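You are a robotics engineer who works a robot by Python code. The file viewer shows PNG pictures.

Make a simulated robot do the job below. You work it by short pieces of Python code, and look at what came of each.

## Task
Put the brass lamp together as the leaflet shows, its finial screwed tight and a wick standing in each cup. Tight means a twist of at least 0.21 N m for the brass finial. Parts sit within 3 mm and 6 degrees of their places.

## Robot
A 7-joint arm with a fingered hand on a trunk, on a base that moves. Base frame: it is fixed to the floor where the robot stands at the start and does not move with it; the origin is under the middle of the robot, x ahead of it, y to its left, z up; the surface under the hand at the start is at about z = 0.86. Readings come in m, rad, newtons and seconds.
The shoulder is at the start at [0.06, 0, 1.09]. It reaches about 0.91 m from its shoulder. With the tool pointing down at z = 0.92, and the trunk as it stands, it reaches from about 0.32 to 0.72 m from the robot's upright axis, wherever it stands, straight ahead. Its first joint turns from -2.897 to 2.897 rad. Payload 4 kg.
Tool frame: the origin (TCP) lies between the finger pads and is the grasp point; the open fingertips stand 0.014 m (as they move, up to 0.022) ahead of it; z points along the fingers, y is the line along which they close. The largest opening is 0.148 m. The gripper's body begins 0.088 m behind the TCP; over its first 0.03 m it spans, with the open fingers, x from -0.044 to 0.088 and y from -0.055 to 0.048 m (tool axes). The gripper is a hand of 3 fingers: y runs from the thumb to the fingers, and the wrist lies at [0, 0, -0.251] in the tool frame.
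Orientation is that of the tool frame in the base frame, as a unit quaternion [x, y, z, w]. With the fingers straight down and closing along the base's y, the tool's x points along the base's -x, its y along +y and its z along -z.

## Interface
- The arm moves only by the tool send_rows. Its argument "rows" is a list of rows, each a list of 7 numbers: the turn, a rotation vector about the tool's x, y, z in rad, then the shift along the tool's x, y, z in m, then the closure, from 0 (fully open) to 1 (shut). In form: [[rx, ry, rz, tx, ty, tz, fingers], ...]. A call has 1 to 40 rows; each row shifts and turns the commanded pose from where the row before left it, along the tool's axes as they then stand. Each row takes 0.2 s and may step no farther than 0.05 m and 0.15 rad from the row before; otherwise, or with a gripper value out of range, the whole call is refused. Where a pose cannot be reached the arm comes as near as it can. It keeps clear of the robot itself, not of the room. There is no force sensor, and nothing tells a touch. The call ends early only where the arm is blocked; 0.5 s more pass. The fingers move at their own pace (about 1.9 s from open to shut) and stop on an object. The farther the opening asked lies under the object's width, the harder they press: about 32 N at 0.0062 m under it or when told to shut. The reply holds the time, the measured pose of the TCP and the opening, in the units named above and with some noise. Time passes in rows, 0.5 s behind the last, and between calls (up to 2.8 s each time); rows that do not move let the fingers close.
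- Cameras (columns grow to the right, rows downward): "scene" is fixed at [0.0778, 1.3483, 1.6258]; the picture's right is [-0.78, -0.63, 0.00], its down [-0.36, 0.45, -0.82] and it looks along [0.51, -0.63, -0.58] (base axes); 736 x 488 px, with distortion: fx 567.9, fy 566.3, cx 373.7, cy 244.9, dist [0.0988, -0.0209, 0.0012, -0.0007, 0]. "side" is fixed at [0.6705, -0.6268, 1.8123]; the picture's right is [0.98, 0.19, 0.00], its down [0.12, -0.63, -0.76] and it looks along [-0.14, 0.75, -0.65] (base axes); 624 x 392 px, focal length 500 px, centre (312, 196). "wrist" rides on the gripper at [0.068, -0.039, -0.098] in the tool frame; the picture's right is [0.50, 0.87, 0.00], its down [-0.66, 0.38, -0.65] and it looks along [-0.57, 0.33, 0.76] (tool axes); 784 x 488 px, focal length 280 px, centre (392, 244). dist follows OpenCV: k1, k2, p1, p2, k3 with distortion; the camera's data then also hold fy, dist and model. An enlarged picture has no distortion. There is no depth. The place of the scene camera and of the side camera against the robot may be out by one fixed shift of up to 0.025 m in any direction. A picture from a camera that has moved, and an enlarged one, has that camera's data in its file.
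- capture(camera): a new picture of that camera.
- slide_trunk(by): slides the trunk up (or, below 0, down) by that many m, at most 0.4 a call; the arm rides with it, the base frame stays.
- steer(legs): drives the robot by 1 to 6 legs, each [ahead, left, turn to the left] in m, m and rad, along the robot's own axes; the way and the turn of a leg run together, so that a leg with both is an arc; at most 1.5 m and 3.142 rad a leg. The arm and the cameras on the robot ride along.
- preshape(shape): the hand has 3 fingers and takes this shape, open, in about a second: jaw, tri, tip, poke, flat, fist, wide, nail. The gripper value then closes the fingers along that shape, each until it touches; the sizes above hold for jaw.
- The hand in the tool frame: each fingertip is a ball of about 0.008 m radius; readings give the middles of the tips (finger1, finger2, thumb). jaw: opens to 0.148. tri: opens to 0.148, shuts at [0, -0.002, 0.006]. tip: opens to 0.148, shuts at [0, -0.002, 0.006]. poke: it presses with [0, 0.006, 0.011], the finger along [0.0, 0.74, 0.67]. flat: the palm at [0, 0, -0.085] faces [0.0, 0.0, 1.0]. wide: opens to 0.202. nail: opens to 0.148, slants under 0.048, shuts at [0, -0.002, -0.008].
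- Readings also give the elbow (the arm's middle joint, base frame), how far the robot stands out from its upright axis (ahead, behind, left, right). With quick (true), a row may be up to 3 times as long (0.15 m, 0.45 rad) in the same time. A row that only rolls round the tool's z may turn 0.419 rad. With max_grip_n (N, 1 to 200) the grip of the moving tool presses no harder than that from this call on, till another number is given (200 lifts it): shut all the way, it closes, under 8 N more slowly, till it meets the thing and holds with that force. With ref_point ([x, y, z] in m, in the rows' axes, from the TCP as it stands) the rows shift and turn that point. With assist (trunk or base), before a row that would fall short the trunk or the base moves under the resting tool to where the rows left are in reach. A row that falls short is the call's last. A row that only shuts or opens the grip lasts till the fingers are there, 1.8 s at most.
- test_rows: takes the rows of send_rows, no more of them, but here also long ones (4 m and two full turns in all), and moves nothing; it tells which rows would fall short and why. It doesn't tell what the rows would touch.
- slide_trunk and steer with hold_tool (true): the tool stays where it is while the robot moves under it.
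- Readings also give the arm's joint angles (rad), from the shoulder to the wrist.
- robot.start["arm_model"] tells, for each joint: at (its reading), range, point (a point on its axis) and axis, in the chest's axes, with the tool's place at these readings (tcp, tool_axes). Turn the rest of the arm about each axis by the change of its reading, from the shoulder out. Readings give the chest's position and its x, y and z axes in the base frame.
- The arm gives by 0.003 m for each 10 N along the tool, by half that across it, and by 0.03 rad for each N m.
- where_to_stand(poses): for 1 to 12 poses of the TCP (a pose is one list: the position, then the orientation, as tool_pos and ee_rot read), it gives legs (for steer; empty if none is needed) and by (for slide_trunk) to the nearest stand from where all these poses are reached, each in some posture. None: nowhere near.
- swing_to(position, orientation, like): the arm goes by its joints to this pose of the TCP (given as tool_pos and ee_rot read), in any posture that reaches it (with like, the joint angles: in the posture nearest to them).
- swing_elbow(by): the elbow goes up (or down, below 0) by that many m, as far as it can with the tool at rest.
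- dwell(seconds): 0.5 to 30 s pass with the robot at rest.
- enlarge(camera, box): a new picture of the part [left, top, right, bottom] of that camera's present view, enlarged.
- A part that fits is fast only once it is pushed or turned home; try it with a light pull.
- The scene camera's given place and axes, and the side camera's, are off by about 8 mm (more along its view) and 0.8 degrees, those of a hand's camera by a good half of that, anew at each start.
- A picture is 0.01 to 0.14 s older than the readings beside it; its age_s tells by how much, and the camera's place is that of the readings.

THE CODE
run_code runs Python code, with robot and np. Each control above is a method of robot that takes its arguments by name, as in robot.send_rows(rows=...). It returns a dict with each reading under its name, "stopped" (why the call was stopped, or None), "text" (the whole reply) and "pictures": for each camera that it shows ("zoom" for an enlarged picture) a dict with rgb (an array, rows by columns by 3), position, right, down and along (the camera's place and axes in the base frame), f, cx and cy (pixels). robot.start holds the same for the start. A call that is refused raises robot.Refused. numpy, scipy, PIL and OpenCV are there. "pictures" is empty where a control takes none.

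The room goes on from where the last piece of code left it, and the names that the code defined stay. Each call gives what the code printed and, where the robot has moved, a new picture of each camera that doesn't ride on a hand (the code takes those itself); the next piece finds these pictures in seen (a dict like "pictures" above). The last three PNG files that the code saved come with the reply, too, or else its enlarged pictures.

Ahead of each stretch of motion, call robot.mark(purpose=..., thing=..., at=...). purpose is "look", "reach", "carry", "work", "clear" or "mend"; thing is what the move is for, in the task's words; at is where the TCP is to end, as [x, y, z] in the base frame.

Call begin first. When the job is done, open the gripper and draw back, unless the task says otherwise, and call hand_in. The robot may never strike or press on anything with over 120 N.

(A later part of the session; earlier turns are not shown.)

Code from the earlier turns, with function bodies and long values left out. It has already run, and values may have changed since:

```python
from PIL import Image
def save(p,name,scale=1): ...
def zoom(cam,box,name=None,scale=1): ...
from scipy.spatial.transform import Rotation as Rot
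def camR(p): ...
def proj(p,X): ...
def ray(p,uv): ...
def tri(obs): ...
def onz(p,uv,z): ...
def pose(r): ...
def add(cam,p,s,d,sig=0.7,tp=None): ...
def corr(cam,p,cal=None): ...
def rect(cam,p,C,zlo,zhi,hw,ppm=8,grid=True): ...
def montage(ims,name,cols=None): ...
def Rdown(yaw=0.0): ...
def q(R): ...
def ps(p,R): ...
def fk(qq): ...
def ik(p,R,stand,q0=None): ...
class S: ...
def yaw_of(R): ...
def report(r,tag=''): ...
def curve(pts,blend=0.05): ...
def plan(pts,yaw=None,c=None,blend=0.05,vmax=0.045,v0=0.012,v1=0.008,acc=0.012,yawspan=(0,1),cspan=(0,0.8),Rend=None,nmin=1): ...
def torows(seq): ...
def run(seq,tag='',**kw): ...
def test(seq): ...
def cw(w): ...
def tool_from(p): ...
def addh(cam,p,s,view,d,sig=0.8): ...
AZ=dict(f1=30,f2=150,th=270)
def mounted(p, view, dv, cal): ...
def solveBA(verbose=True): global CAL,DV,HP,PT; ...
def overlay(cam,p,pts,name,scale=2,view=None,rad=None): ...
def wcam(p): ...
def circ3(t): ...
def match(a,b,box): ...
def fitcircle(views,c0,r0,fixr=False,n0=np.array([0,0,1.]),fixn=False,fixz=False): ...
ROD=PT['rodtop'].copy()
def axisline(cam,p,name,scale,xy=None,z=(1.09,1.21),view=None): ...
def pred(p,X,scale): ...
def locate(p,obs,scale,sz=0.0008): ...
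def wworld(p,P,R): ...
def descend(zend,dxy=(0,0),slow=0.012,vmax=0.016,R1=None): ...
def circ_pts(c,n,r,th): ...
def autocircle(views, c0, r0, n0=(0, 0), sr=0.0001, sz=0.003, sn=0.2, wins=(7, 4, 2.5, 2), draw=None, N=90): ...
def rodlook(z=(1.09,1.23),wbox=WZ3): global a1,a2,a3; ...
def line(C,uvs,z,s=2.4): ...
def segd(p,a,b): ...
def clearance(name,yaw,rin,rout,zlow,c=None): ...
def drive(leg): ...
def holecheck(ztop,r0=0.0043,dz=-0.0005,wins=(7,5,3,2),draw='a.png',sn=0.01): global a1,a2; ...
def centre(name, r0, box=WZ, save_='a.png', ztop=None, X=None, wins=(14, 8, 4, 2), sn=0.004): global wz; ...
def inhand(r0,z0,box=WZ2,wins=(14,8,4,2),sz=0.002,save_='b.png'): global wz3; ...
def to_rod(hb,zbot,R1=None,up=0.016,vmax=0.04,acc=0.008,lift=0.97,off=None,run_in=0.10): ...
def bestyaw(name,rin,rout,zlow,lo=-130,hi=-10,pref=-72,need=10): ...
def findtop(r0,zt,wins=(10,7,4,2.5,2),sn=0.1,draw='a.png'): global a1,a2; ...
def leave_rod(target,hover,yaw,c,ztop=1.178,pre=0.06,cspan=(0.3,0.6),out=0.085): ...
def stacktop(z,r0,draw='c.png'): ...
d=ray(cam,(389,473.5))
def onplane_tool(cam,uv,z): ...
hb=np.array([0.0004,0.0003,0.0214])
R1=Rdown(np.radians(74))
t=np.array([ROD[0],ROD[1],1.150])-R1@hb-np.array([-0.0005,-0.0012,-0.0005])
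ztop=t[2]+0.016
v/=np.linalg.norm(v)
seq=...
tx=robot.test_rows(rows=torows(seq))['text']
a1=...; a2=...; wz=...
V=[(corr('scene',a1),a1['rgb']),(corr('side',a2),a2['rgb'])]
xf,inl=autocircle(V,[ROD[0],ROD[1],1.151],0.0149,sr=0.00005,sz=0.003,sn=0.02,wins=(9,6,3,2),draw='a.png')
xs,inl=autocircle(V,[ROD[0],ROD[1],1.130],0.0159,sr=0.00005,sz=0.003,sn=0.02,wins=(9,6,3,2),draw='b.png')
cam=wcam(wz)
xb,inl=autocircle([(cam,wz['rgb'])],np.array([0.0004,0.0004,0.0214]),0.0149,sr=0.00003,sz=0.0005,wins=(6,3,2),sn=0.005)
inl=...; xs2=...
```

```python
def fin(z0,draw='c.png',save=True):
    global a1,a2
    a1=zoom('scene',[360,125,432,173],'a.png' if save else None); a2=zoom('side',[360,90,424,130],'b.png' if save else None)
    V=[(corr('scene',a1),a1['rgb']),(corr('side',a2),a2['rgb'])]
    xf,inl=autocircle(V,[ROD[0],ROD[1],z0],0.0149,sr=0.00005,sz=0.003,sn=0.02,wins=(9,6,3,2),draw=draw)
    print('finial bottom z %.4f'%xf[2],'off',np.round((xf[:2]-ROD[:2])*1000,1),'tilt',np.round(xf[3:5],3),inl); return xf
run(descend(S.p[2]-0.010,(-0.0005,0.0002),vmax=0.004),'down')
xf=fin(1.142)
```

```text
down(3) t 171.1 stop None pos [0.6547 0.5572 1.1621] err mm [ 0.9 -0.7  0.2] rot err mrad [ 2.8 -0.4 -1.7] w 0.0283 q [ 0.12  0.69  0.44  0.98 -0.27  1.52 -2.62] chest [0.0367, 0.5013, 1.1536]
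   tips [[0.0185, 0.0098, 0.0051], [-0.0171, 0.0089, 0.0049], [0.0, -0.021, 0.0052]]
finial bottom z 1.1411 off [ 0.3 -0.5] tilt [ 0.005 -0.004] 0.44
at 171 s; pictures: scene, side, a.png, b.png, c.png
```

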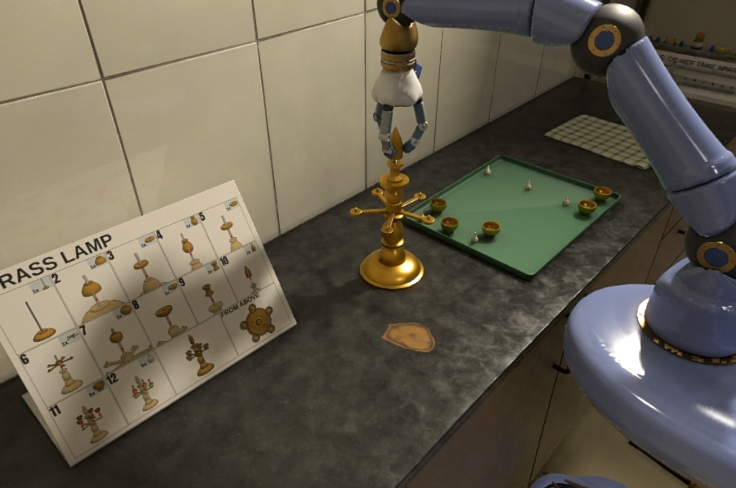

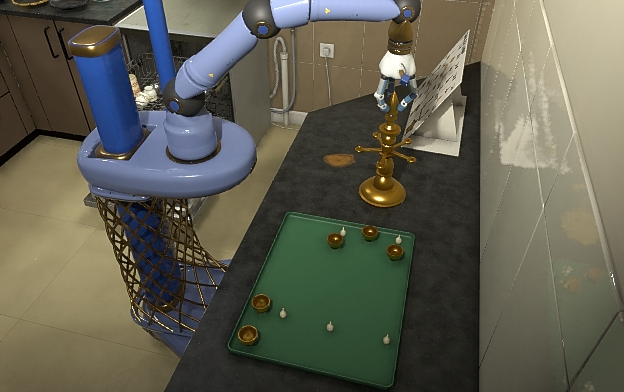

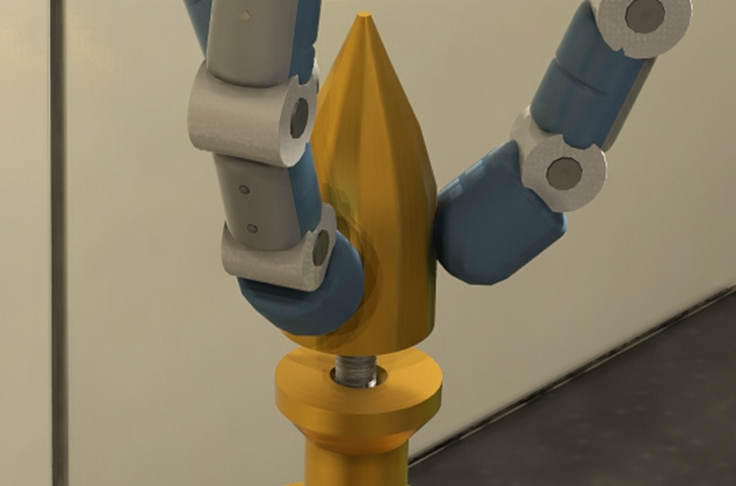

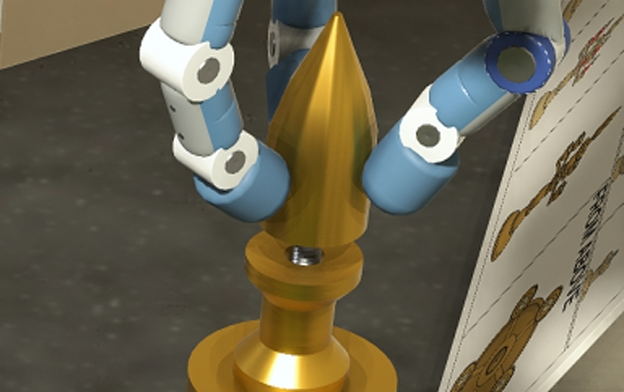

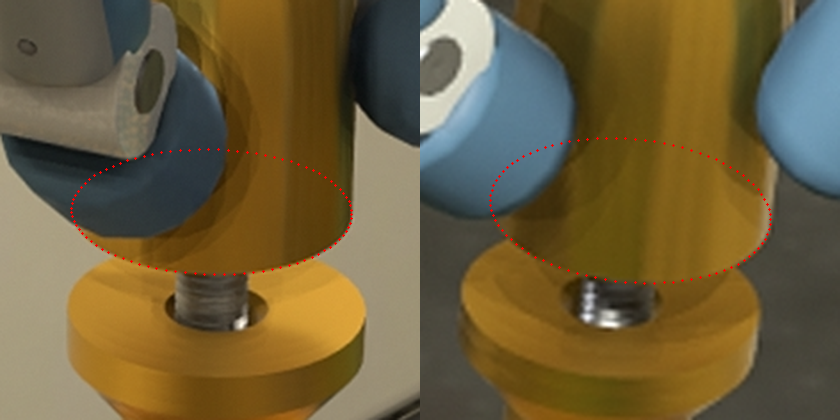

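```python
run(descend(S.p[2]-0.007,(-0.0003,0.0),vmax=0.004),'down')
xf=fin(1.136)
```

```text
down(2) t 172.0 stop None pos [0.6525 0.5568 1.1561] err mm [-1.  -1.1  1.2] rot err mrad [ 2.8 -0.4 -1.7] w 0.0283 q [ 0.12  0.68  0.44  1.   -0.27  1.5  -2.62] chest [0.0366, 0.5012, 1.1536]
   tips [[0.0185, 0.0098, 0.0051], [-0.0171, 0.0093, 0.004], [0.0001, -0.0209, 0.0054]]
finial bottom z 1.1348 off [ 0.1 -0.5] tilt [ 0.001 -0.   ] 0.41
at 172 s; pictures: scene, side, a.png, b.png, c.png
```

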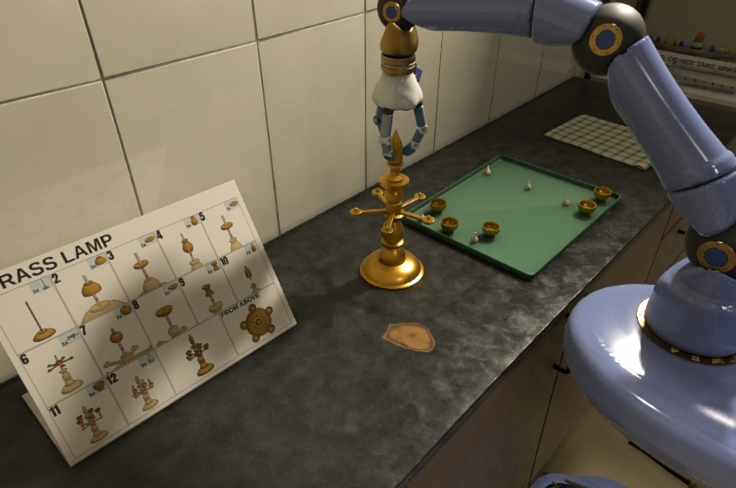

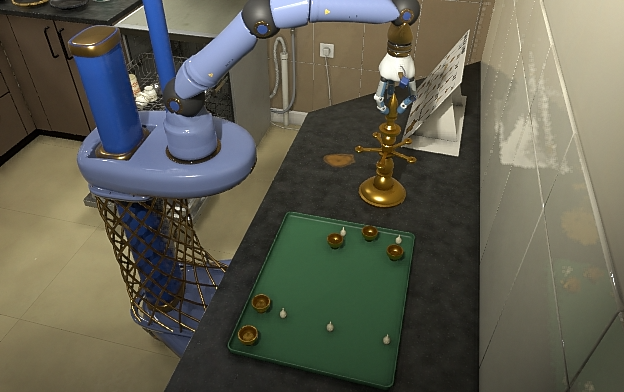

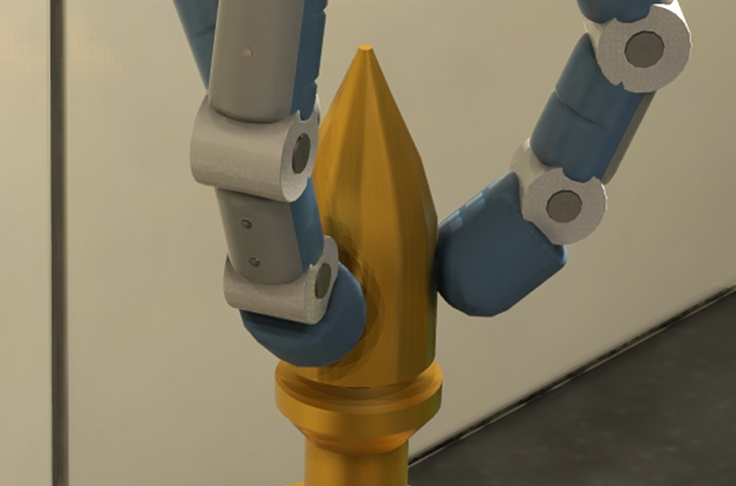

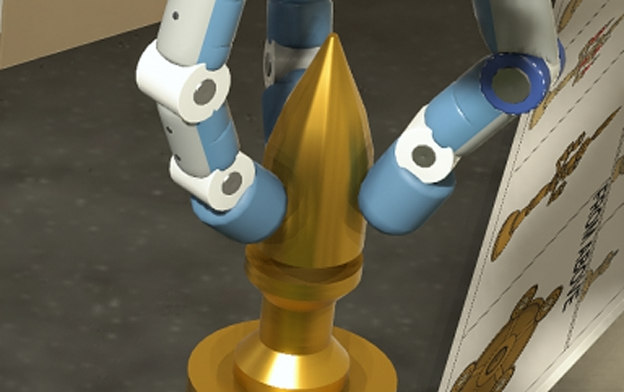

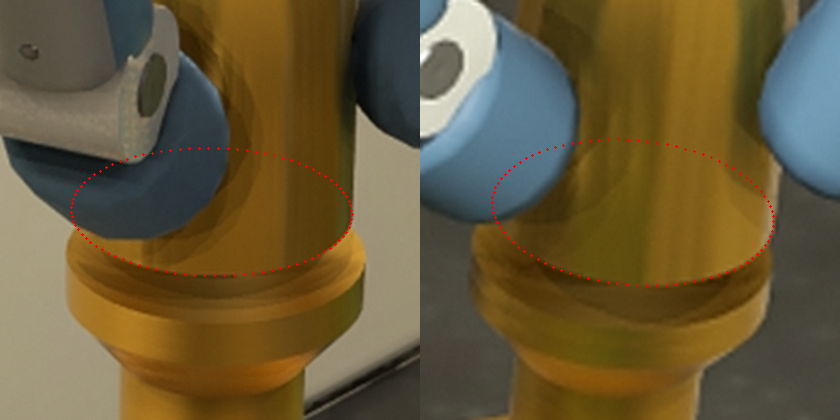

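```python
def pads(az0,show='p.png',idx=range(5),z=1.024):
    b1=zoom('scene',[340,170,460,250]); b2=zoom('side',[345,115,435,175])
    V=[(corr('scene',b1),b1['rgb']),(corr('side',b2),b2['rgb'])]; out={}; tiles=[]
    for k in idx:
        a=np.radians(az0+72*k); c=[ROD[0]+0.078*np.cos(a),ROD[1]+0.078*np.sin(a),z]
        x,inl=autocircle(V,c,0.0118,sr=0.0001,sz=0.001,sn=0.02,wins=(7,4,2.5,2),draw='_t.png')
        d=x[:2]-ROD[:2]; out[k]=(x,inl); tiles.append(Image.open('_t.png').resize((420,210)))
        print(k,np.round(x[:3],4),'rho %.1f az %.1f'%(np.linalg.norm(d)*1000,np.degrees(np.arctan2(d[1],d[0]))%360),'r %.1f'%(x[5]*1000),inl)
    if show:
        M=Image.new('RGB',(840,630))
        for i,T in enumerate(tiles): M.paste(T,((i%2)*420,(i//2)*210))
        M.save(show)
    import os; os.remove('_t.png')
    return out
P0=pads(39.7)
def stroke(ang,adv,step=0.40,c=None):
    # roll about the tool's z by ang (clockwise from above when > 0), advancing adv
    n=int(np.ceil(abs(ang)/step+1)); w=np.ones(n); w[0]=w[-1]=0.5; w=np.cumsum(w)/w.sum()
    return [(S.p-np.array([0,0,adv*u]),S.R@Rot.from_rotvec([0,0,ang*u]).as_matrix(),S.c if c is None else c) for u in w]
seq=stroke(5.45,0.0022)
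print(np.round(torows(seq),4)[:3]); test(seq)
```

```text
0 [0.7116 0.6053 1.0248] rho 76.2 az 40.2 r 11.7 0.15
1 [0.6257 0.6283 1.0247] rho 77.3 az 111.0 r 11.9 0.22
2 [0.575  0.5507 1.0235] rho 78.6 az 184.0 r 11.8 0.1
3 [0.6335 0.4789 1.023 ] rho 79.8 az 255.5 r 12.0 0.17
4 [0.7206 0.5153 1.0258] rho 78.7 az 328.7 r 11.8 0.28
[[ 0.000e+00 -0.000e+00  1.946e-01 -0.000e+00  0.000e+00  1.000e-04
   8.581e-01]
 [ 0.000e+00 -0.000e+00  3.893e-01 -0.000e+00  0.000e+00  2.000e-04
   8.581e-01]
 [ 0.000e+00 -0.000e+00  3.893e-01  0.000e+00  0.000e+00  2.000e-04
   8.581e-01]]
every row is in reach
fingertips at the last pose, as now bent (base frame): [[0.654, 0.536, 1.147], [0.637, 0.566, 1.148], [0.671, 0.568, 1.147]]
at 172 s; pictures: scene, side, p.png
```

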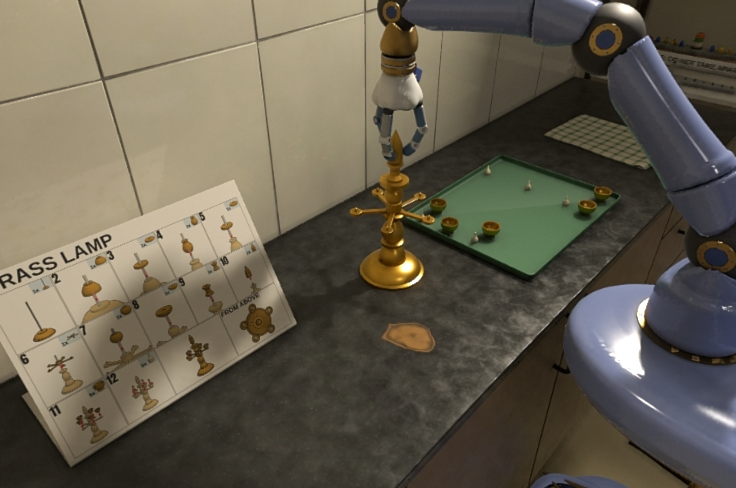

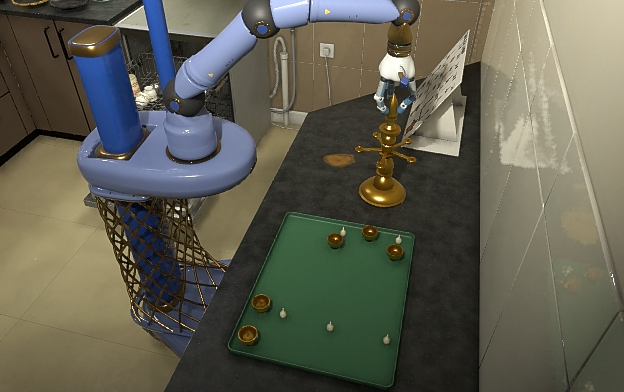

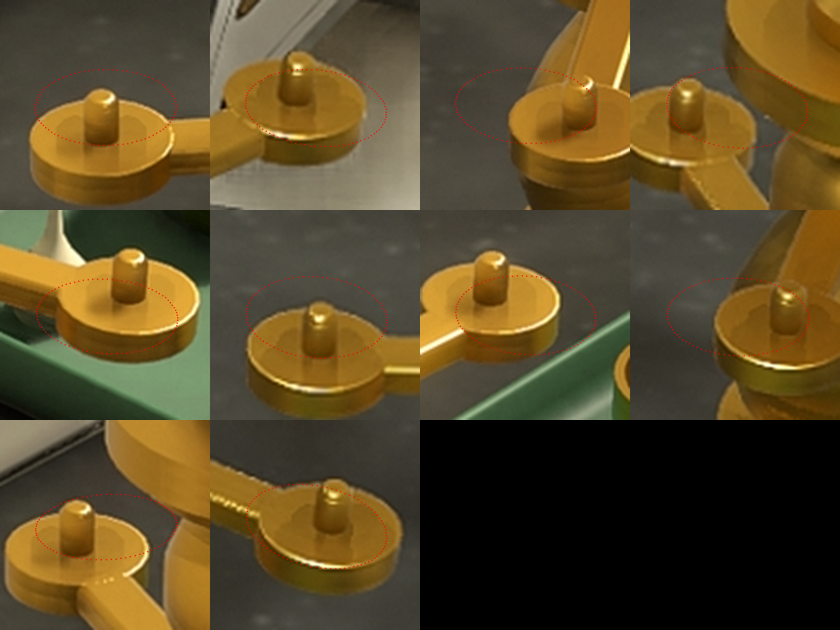

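```python
P0=pads(46.0)
robot.mark(purpose='work',thing='finial',at=[float(ROD[0]),float(ROD[1]),1.152])
r=run(seq,'stroke1'); print(r["joints allow a turn about the tool's z of"])
xf=fin(1.133,draw=None)
```

```text
0 [0.7081 0.6104 1.0228] rho 77.1 az 44.8 r 12.0 0.82
1 [0.6173 0.6242 1.0228] rho 77.0 az 117.9 r 12.0 0.78
2 [0.5764 0.5422 1.0228] rho 78.3 az 190.3 r 12.1 0.81
3 [0.6416 0.4779 1.0229] rho 79.1 az 261.4 r 12.1 0.82
4 [0.723  0.5201 1.0229] rho 78.4 az 332.6 r 12.1 0.83
stroke1(15) t 175.3 stop None pos [0.6534 0.5577 1.154 ] err mm [-0.1 -0.2  1.3] rot err mrad [-0.   0.  -5.3] w 0.0289 q [-0.4   0.72 -0.6   1.    0.38  1.52  2.49] chest [0.0363, 0.5013, 1.1536]
   tips [[0.0185, 0.0098, 0.0051], [-0.0171, 0.0093, 0.004], [0.0005, -0.0206, 0.0043]]
[0.698, -5.934]
finial bottom z 1.1337 off [ 0.1 -0.5] tilt [-0.006 -0.001] 0.47
at 175 s; pictures: scene, side, p.png, a.png, b.png
```

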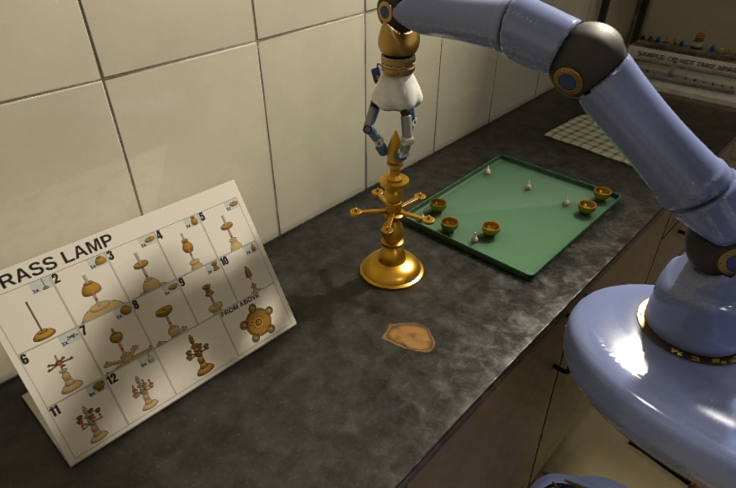

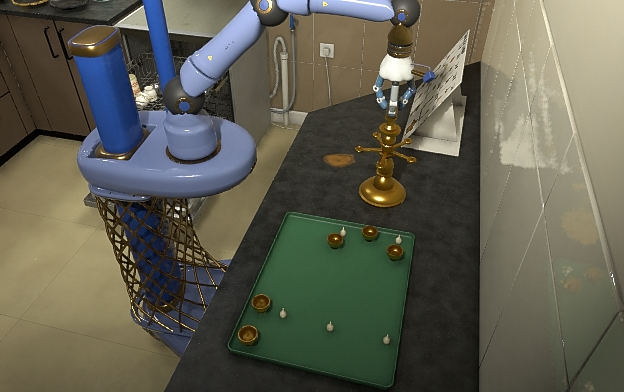

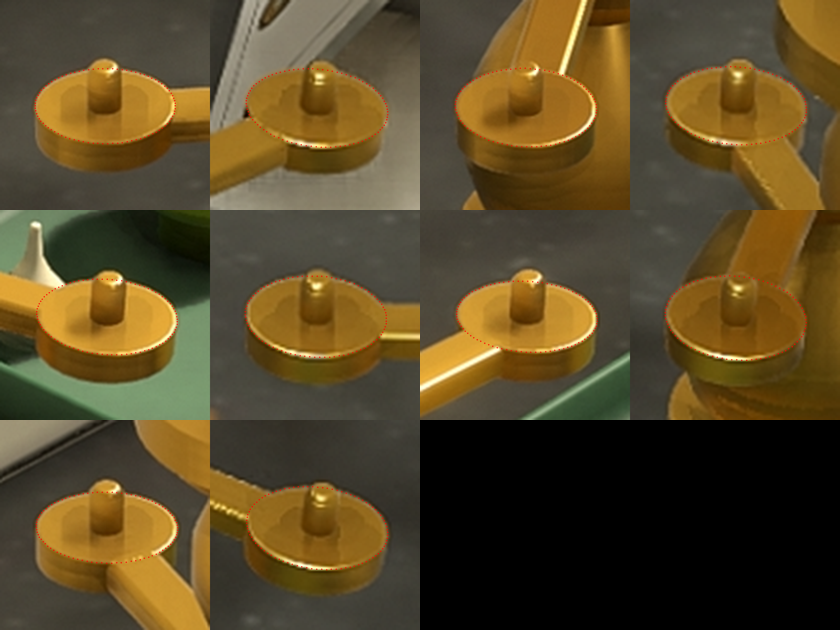

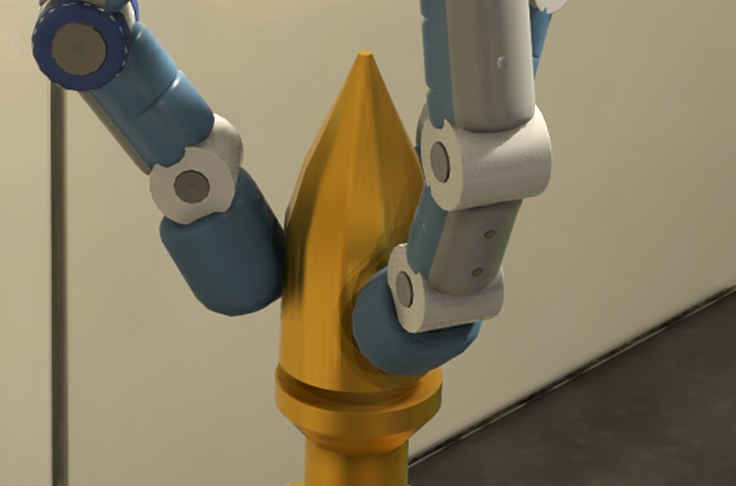

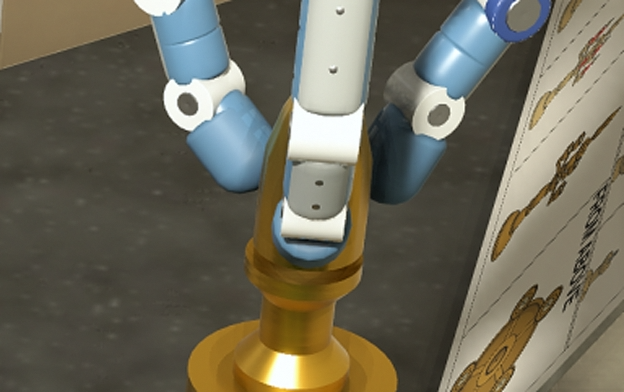

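```python
def chain(*fs):
    # build a sequence from steps that each start where the last ended
    keep=(S.p.copy(),S.R.copy(),S.c); out=[]
    for f in fs:
        s=f(); out+=s; S.p,S.R,S.c=s[-1][0].copy(),s[-1][1].copy(),s[-1][2]
    S.p,S.R,S.c=keep; return out
grip=lambda w,n=1:[(S.p.copy(),S.R.copy(),cw(w))]*n
seq=chain(lambda:grip(0.040),lambda:stroke(-5.6,-0.0012),lambda:grip(0.021),lambda:stroke(5.6,0.0014))
print(len(seq)); tx=robot.test_rows(rows=torows(seq))['text']; print(tx)
if 'every row is in reach' in tx:
    r=run(seq,'stroke2'); print(r["joints allow a turn about the tool's z of"])
    xf=fin(1.1326,draw=None); P1=pads(45.4,show=None,idx=[0,2])
```

```text
32
every row is in reach
fingertips at the last pose, as now bent (base frame): [[0.654, 0.536, 1.147], [0.637, 0.566, 1.148], [0.67, 0.567, 1.147]]
stroke2(32) t 184.0 stop None pos [0.6531 0.5565 1.152 ] err mm [-0.4 -1.4 -0.5] rot err mrad [ 4.3 -4.7  1.9] w 0.0272 q [-0.41  0.71 -0.62  1.02  0.39  1.51  2.47] chest [0.037, 0.5013, 1.1535]
   tips [[0.0184, 0.0092, 0.0055], [-0.0174, 0.0099, 0.0049], [0.0005, -0.0206, 0.0043]]
[0.698, -5.934]
finial bottom z 1.1326 off [ 0.1 -0.6] tilt [-0.002  0.001] 0.38
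0 [0.7081 0.6104 1.0228] rho 77.1 az 44.8 r 12.0 0.82
2 [0.5763 0.5422 1.0228] rho 78.3 az 190.3 r 12.1 0.82
at 184 s; pictures: scene, side, a.png, b.png
```

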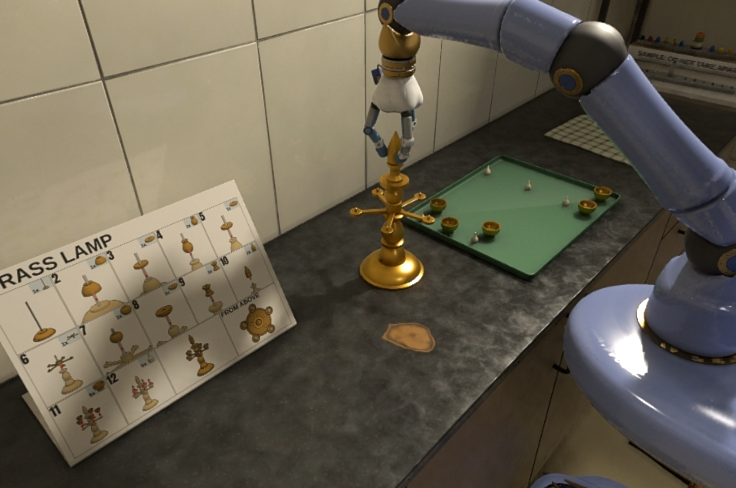

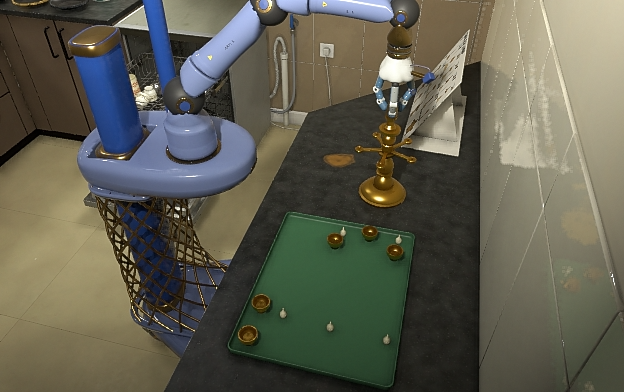

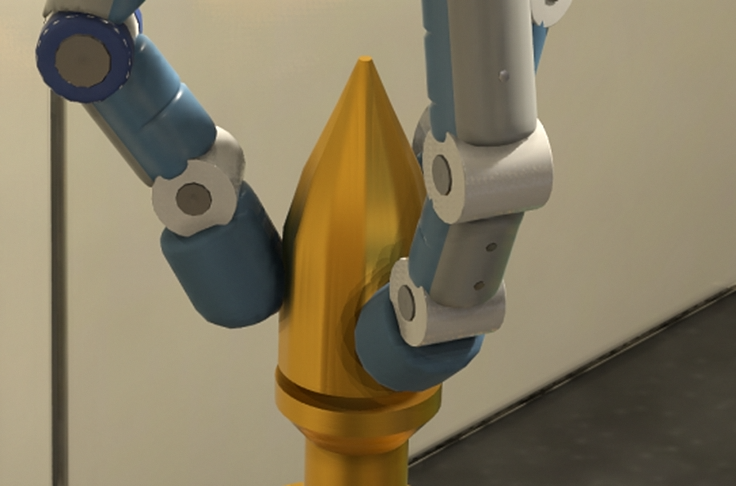

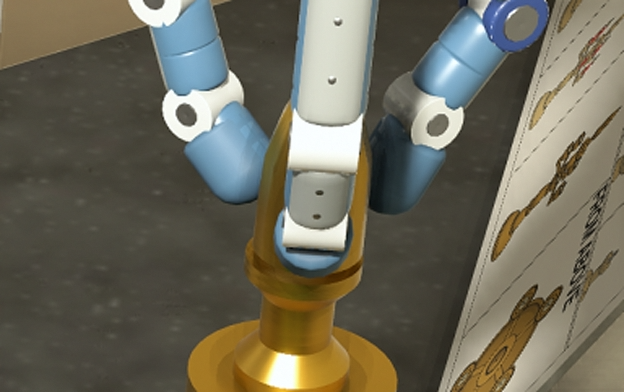

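```python
for k in range(2):
    seq=chain(lambda:grip(0.040),lambda:stroke(-5.6,-0.0003),lambda:grip(0.021),lambda:stroke(5.6,0.0013))
    r=run(seq,'stroke%d'%(k+3))
    xf=fin(xf[2]-0.0011,draw='c.png'); P1=pads(45.4,show=None,idx=[0,2])
    if r['stopped'] or xf[2]-1.1299<0.0013: break
```

```text
stroke3(32) t 192.9 stop None pos [0.6538 0.5566 1.1503] err mm [ 0.3 -1.3 -1.2] rot err mrad [ 1.   1.7 -0.8] w 0.0286 q [-0.4   0.72 -0.6   1.01  0.38  1.51  2.48] chest [0.0365, 0.5012, 1.1532]
   tips [[0.0175, 0.0098, 0.0049], [-0.0174, 0.0099, 0.0049], [0.0005, -0.0206, 0.0043]]
finial bottom z 1.1315 off [ 0.1 -0.4] tilt [-0.003 -0.006] 0.41
0 [0.7081 0.6104 1.0228] rho 77.1 az 44.8 r 12.0 0.83
2 [0.5763 0.5422 1.0228] rho 78.3 az 190.3 r 12.1 0.79
stroke4(32) t 201.6 stop None pos [0.6537 0.5567 1.1494] err mm [ 0.2 -1.2 -1.1] rot err mrad [ 6.2 -1.2 -2.6] w 0.0266 q [-0.4   0.72 -0.61  1.02  0.4   1.5   2.48] chest [0.0365, 0.5013, 1.154]
   tips [[0.0181, 0.0098, 0.005], [-0.018, 0.0113, 0.0044], [0.0, -0.0198, 0.0063]]
finial bottom z 1.1304 off [0.1 0.1] tilt [-0.012 -0.03 ] 0.36
0 [0.7081 0.6104 1.0228] rho 77.1 az 44.8 r 12.0 0.76
2 [0.5763 0.5422 1.0228] rho 78.3 az 190.3 r 12.1 0.79
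at 202 s; pictures: scene, side, a.png, b.png, c.png
```

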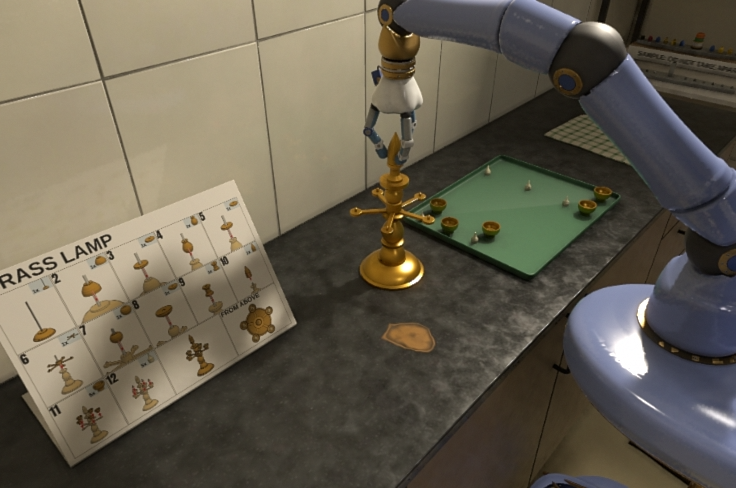

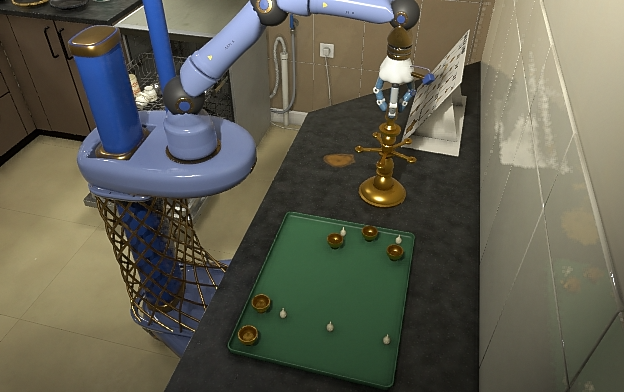

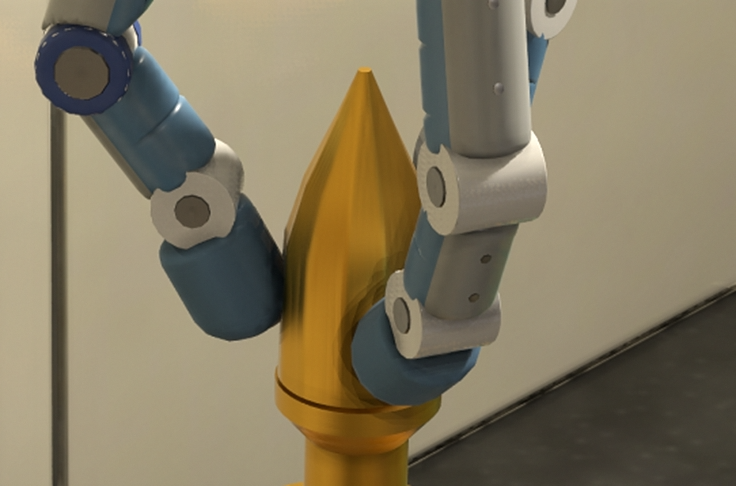

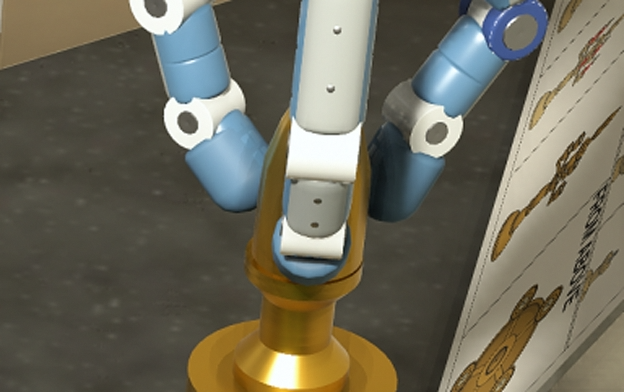

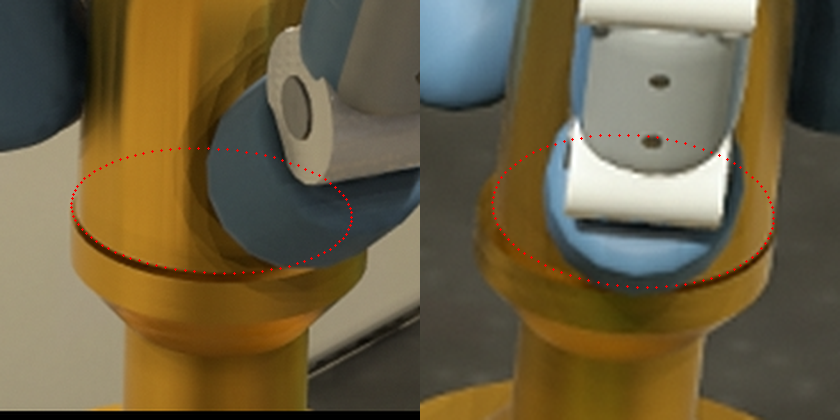

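```python
def yawerr(n=6):
    es=[]
    for k in range(n):
        w=robot.capture(camera='wrist'); pic=w['pictures']['wrist']; R=tool_from(pic)[1]
        es.append(Rot.from_matrix(S.R.T@R).as_rotvec()[2]*1000)
    print('  roll err mrad (neg = lagging clockwise)',np.round(es,1),'mean %.1f'%np.mean(es)); return np.mean(es),pic
e0,_=yawerr()
seq=chain(lambda:grip(0.040),lambda:stroke(-5.2,-0.0012),lambda:grip(0.019),lambda:stroke(1.9,0.0012))
r=run(seq,'stroke5a',max_grip_n=16)
e1,_=yawerr(); xf=fin(1.130,draw=None); P1=pads(45.4,show=None,idx=[0,2])
W=[zoom('wrist',[302,150,482,330],'c.png')]
```

```text
roll err mrad (neg = lagging clockwise) [3.1 3.1 3.1 3.1 3.1 3.1] mean 3.1
stroke5a(22) t 208.3 stop None pos [0.6542 0.5566 1.1497] err mm [ 0.7 -1.3 -0.8] rot err mrad [-2.7 -1.  -1.7] w 0.0266 q [-0.1   0.66 -0.    1.01 -0.    1.47 -0.61] chest [0.0366, 0.5012, 1.1534]
   tips [[0.016, 0.0093, 0.0058], [-0.0168, 0.0084, 0.0049], [-0.0004, -0.0198, 0.0054]]
  roll err mrad (neg = lagging clockwise) [1.6 1.6 1.6 1.6 1.6 1.6] mean 1.6
finial bottom z 1.1297 off [0.3 0.1] tilt [-0.034 -0.   ] 0.39
0 [0.7081 0.6104 1.0228] rho 77.1 az 44.7 r 12.0 0.74
2 [0.5763 0.5422 1.0228] rho 78.3 az 190.3 r 12.1 0.86
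at 208 s; pictures: scene, side, a.png, b.png, c.png
```

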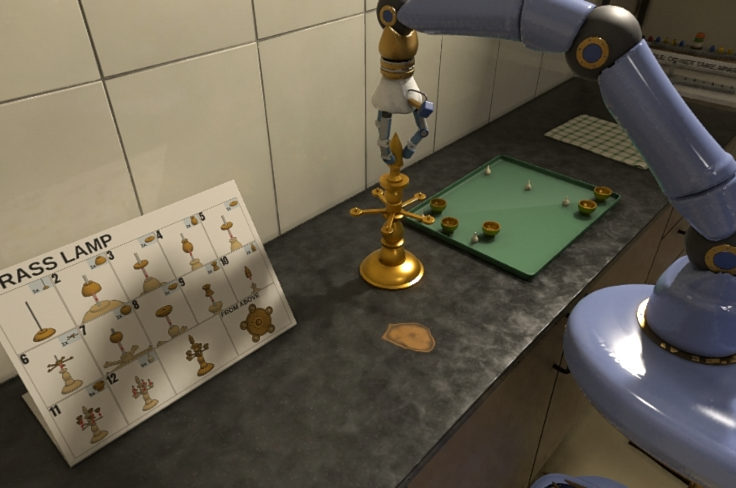

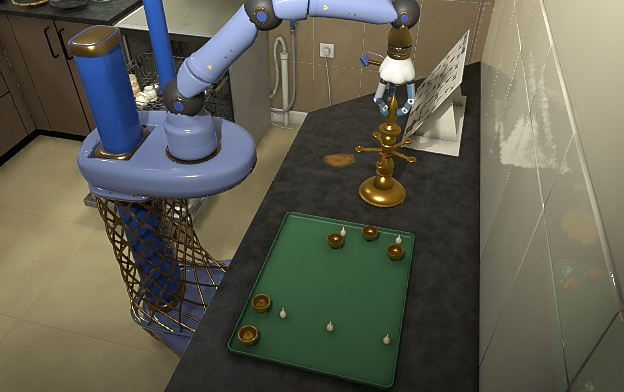

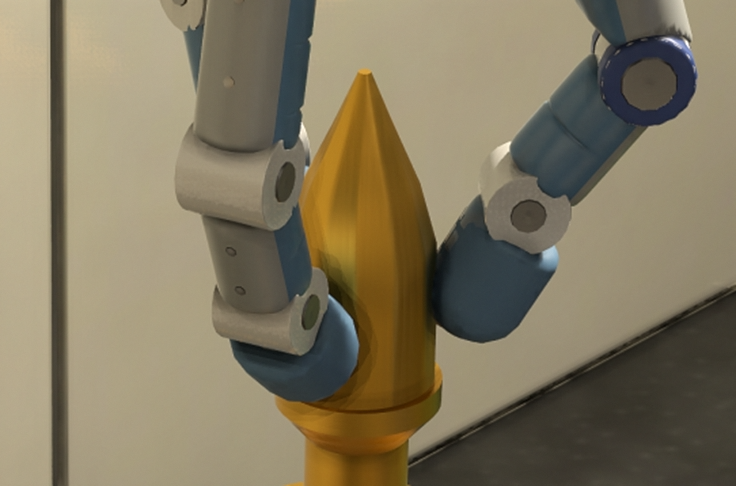

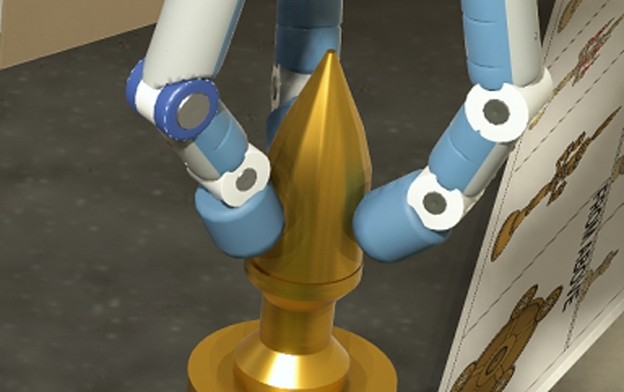

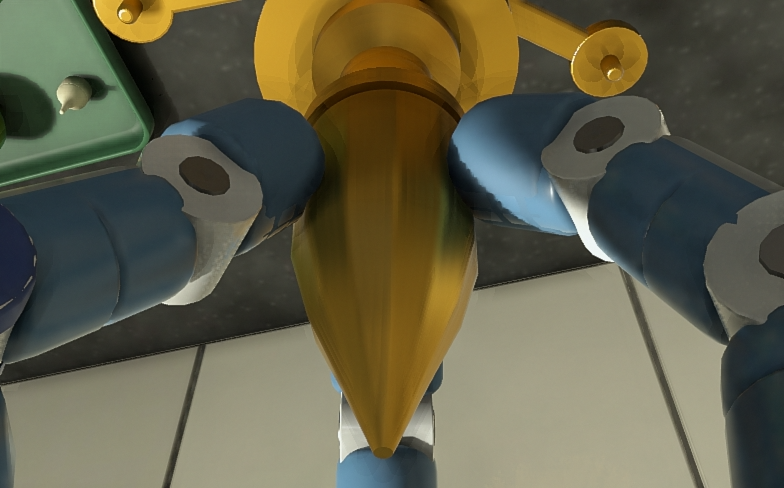

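```python
def step(a,adv):
    seq=[(S.p-np.array([0,0,adv*u]),S.R@Rot.from_rotvec([0,0,a*u]).as_matrix(),S.c) for u in (0.5,1.0)]
    r=run(seq,'step'); e,_=yawerr(1); P=pads(AZ[0],show=None,idx=[0,2])
    d=P[0][0][:2]-ROD[:2]; az=np.degrees(np.arctan2(d[1],d[0])); AZ[0]=az+0.6
    W.append(zoom('wrist',[302,150,482,330])); return e,az,r
AZ=[45.4]
for k in range(4):
    e,az,r=step(0.35,0.0003)
    if e<-4.5 or az<44.0 or r['stopped']: break
M=Image.new('RGB',(260*len(W),420))
for i,w in enumerate(W): M.paste(Image.fromarray(np.asarray(w['rgb']).astype(np.uint8)).crop((255,50,515,470)),(260*i,0))
M.save('c.png'); xf=fin(1.130,draw=None)
```

```text
step(2) t 209.1 stop None pos [0.6541 0.5564 1.1499] err mm [ 0.6 -1.5 -0.3] rot err mrad [ 0.5 -2.8  0.3] w 0.0262 q [-0.13  0.66 -0.06  1.01  0.04  1.47 -0.29] chest [0.0365, 0.5012, 1.1534]
   tips [[0.016, 0.0093, 0.0058], [-0.0169, 0.01, 0.0052], [-0.0004, -0.0198, 0.0054]]
  roll err mrad (neg = lagging clockwise) [-2.7] mean -2.7
0 [0.7081 0.6105 1.0228] rho 77.1 az 44.8 r 12.0 0.79
2 [0.5763 0.5422 1.0228] rho 78.3 az 190.3 r 12.1 0.83
step(2) t 209.9 stop None pos [0.6539 0.5564 1.1495] err mm [ 0.4 -1.5 -0.4] rot err mrad [-1.4  1.4  1.8] w 0.026 q [-0.17  0.66 -0.13  1.02  0.08  1.47  0.04] chest [0.0365, 0.5011, 1.1534]
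   tips [[0.016, 0.0093, 0.0058], [-0.0169, 0.01, 0.0052], [-0.0004, -0.0198, 0.0054]]
  roll err mrad (neg = lagging clockwise) [-3.4] mean -3.4
0 [0.7081 0.6105 1.0228] rho 77.1 az 44.8 r 12.0 0.81
2 [0.5763 0.5422 1.0228] rho 78.3 az 190.2 r 12.1 0.82
step(2) t 210.8 stop None pos [0.6536 0.5563 1.1494] err mm [ 0.1 -1.6 -0.2] rot err mrad [-1.6 -1.2 -6.1] w 0.0259 q [-0.2   0.66 -0.19  1.02  0.12  1.47  0.38] chest [0.0366, 0.501, 1.1534]
   tips [[0.016, 0.0093, 0.0058], [-0.0165, 0.0098, 0.0047], [-0.0004, -0.0198, 0.0054]]
  roll err mrad (neg = lagging clockwise) [2.] mean 2.0
0 [0.7081 0.6104 1.0228] rho 77.1 az 44.8 r 12.0 0.83
2 [0.5763 0.5422 1.0228] rho 78.3 az 190.2 r 12.1 0.81
step(2) t 211.7 stop None pos [0.6534 0.5563 1.1494] err mm [-0.1 -1.6  0.1] rot err mrad [-1.8 -0.9 -3.2] w 0.0252 q [-0.24  0.67 -0.26  1.02  0.16  1.47  0.7 ] chest [0.0366, 0.501, 1.1534]
   tips [[0.0175, 0.0097, 0.0066], [-0.0165, 0.0098, 0.0047], [-0.0004, -0.0198, 0.0054]]
  roll err mrad (neg = lagging clockwise) [3.4] mean 3.4
0 [0.7081 0.6104 1.0228] rho 77.1 az 44.7 r 12.0 0.83
2 [0.5763 0.5423 1.0228] rho 78.3 az 190.2 r 12.1 0.8
finial bottom z 1.1302 off [ 0.5 -0.1] tilt [-0.025  0.061] 0.29
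at 212 s; pictures: scene, side, c.png, a.png, b.png
```

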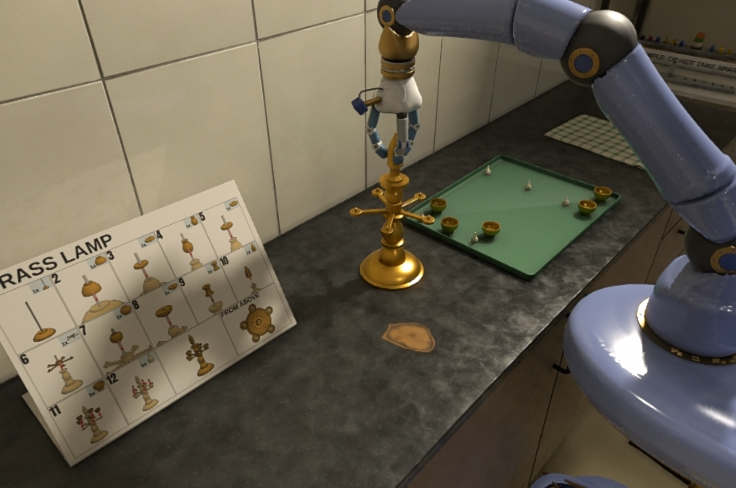

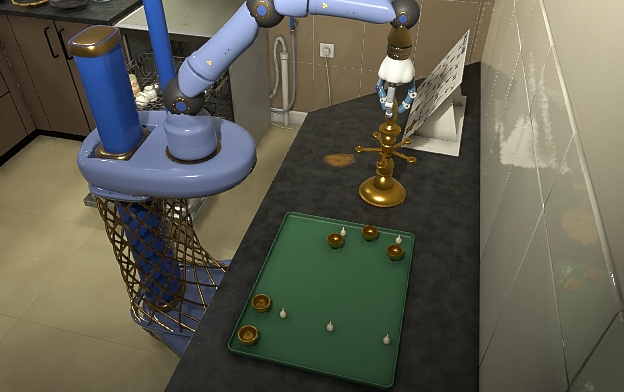

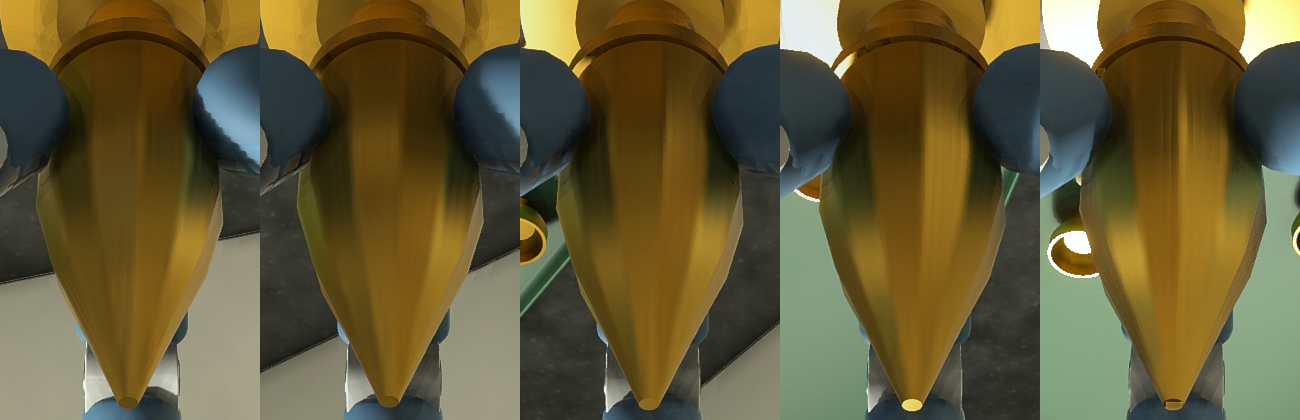

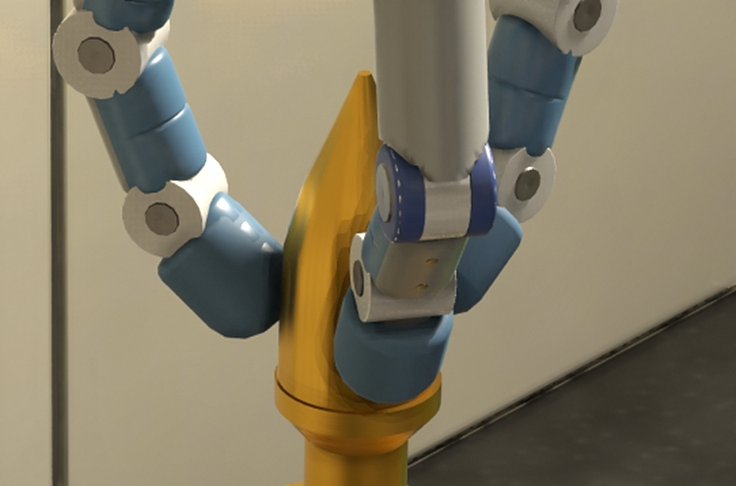

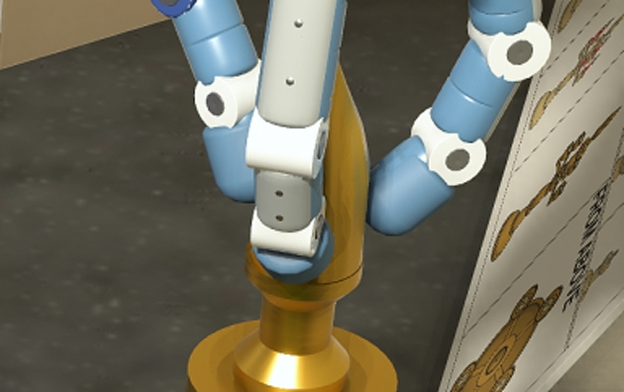

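```python
def cone():
    return zoom('scene',[383,128,411,147]), zoom('side',[384,92,404,105]), zoom('wrist',[332,220,452,330])
def showcones(C,name='c.png'):
    M=Image.new('RGB',(330*len(C),700))
    for i,(a,b,c) in enumerate(C):
        M.paste(Image.fromarray(np.asarray(a['rgb']).astype(np.uint8)).resize((330,220)),(330*i,0))
        M.paste(Image.fromarray(np.asarray(b['rgb']).astype(np.uint8)).resize((330,210)),(330*i,220))
        M.paste(Image.fromarray(np.asarray(c['rgb']).astype(np.uint8)).crop((200,0,584,320)).resize((330,270)),(330*i,430))
    M.save(name)
C=[cone()]
for k in range(2):
    e,az,r=step(0.26,0.0002); C.append(cone())
    if az<44.0 or r['stopped']: break
showcones(C)
```

```text
step(2) t 212.5 stop None pos [0.6534 0.5562 1.1493] err mm [-0.1 -1.7  0.2] rot err mrad [-4.4  0.7  0.8] w 0.0256 q [-0.26  0.67 -0.3   1.02  0.18  1.48  0.94] chest [0.0364, 0.5012, 1.1534]
   tips [[0.0185, 0.0085, 0.0057], [-0.0158, 0.0095, 0.0051], [-0.0004, -0.0198, 0.0054]]
  roll err mrad (neg = lagging clockwise) [-2.3] mean -2.3
0 [0.7081 0.6104 1.0228] rho 77.1 az 44.7 r 12.0 0.76
2 [0.5763 0.5424 1.0228] rho 78.3 az 190.1 r 12.1 0.74
step(2) t 213.3 stop None pos [0.6534 0.5563 1.1493] err mm [-0.1 -1.6  0.4] rot err mrad [-0.4  2.   3. ] w 0.0252 q [-0.28  0.68 -0.35  1.01  0.22  1.48  1.19] chest [0.0361, 0.5011, 1.1534]
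   tips [[0.0185, 0.0085, 0.0057], [-0.0159, 0.0118, 0.0049], [-0.0004, -0.0198, 0.0054]]
  roll err mrad (neg = lagging clockwise) [-5.] mean -5.0
0 [0.7082 0.6103 1.0227] rho 77.1 az 44.7 r 12.0 0.77
2 [0.5763 0.5424 1.0228] rho 78.3 az 190.1 r 12.1 0.77
at 213 s; pictures: scene, side, c.png
```

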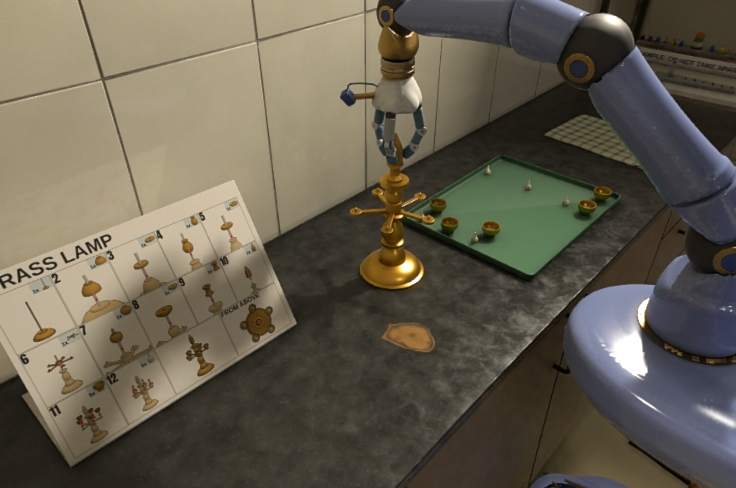

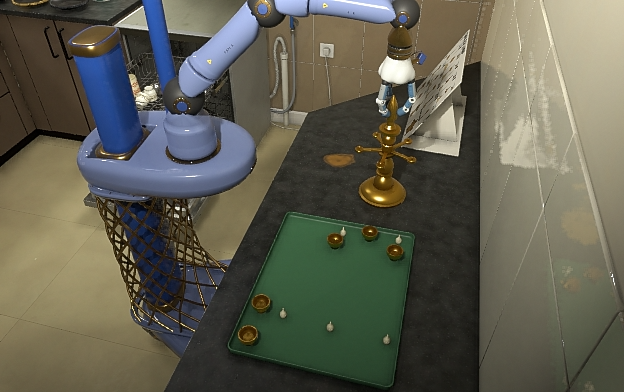

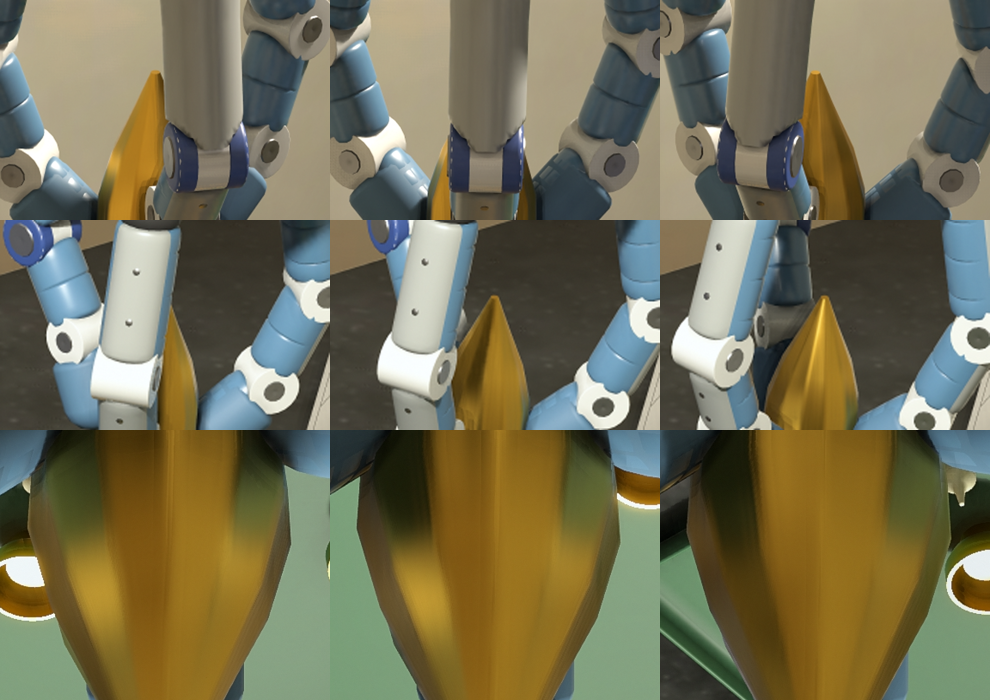

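```python
def tang(r):
    T=np.array(r['fingertips'])[:,:2]; U=[(-0.5,0.866),(-0.5,-0.866),(1,0)]
    return np.round([t@np.array(u)*1000 for t,u in zip(T,U)],1)
C=C[-1:]
for k in range(2):
    e,az,r=step(0.22,0.0002); C.append(cone()); print('  tangential',tang(r))
    if az<44.0 or r['stopped']: break
showcones(C)
```

```text
step(2) t 214.1 stop None pos [0.6535 0.5565 1.1492] err mm [ 0.  -1.4  0.5] rot err mrad [-0.  0.  1.] w 0.0252 q [-0.3   0.68 -0.39  1.02  0.24  1.48  1.39] chest [0.0362, 0.5012, 1.1534]
   tips [[0.0185, 0.0085, 0.0057], [-0.0159, 0.0118, 0.0049], [-0.0004, -0.0198, 0.0054]]
  roll err mrad (neg = lagging clockwise) [-3.4] mean -3.4
0 [0.7082 0.6103 1.0227] rho 77.1 az 44.7 r 12.0 0.86
2 [0.5763 0.5424 1.0228] rho 78.3 az 190.1 r 12.1 0.79
  tangential [-1.9 -2.3 -0.4]
step(2) t 214.9 stop None pos [0.6537 0.5563 1.149 ] err mm [ 0.2 -1.6  0.5] rot err mrad [-0.1 -2.   4.8] w 0.0254 q [-0.32  0.69 -0.43  1.02  0.27  1.48  1.6 ] chest [0.0361, 0.501, 1.1534]
   tips [[0.0185, 0.0085, 0.0057], [-0.0155, 0.0127, 0.0058], [-0.0004, -0.0198, 0.0054]]
  roll err mrad (neg = lagging clockwise) [-4.7] mean -4.7
0 [0.7082 0.6103 1.0227] rho 77.1 az 44.7 r 12.0 0.81
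2 [0.5763 0.5424 1.0228] rho 78.3 az 190.1 r 12.1 0.81
  tangential [-1.9 -3.2 -0.4]
at 215 s; pictures: scene, side, c.png
```

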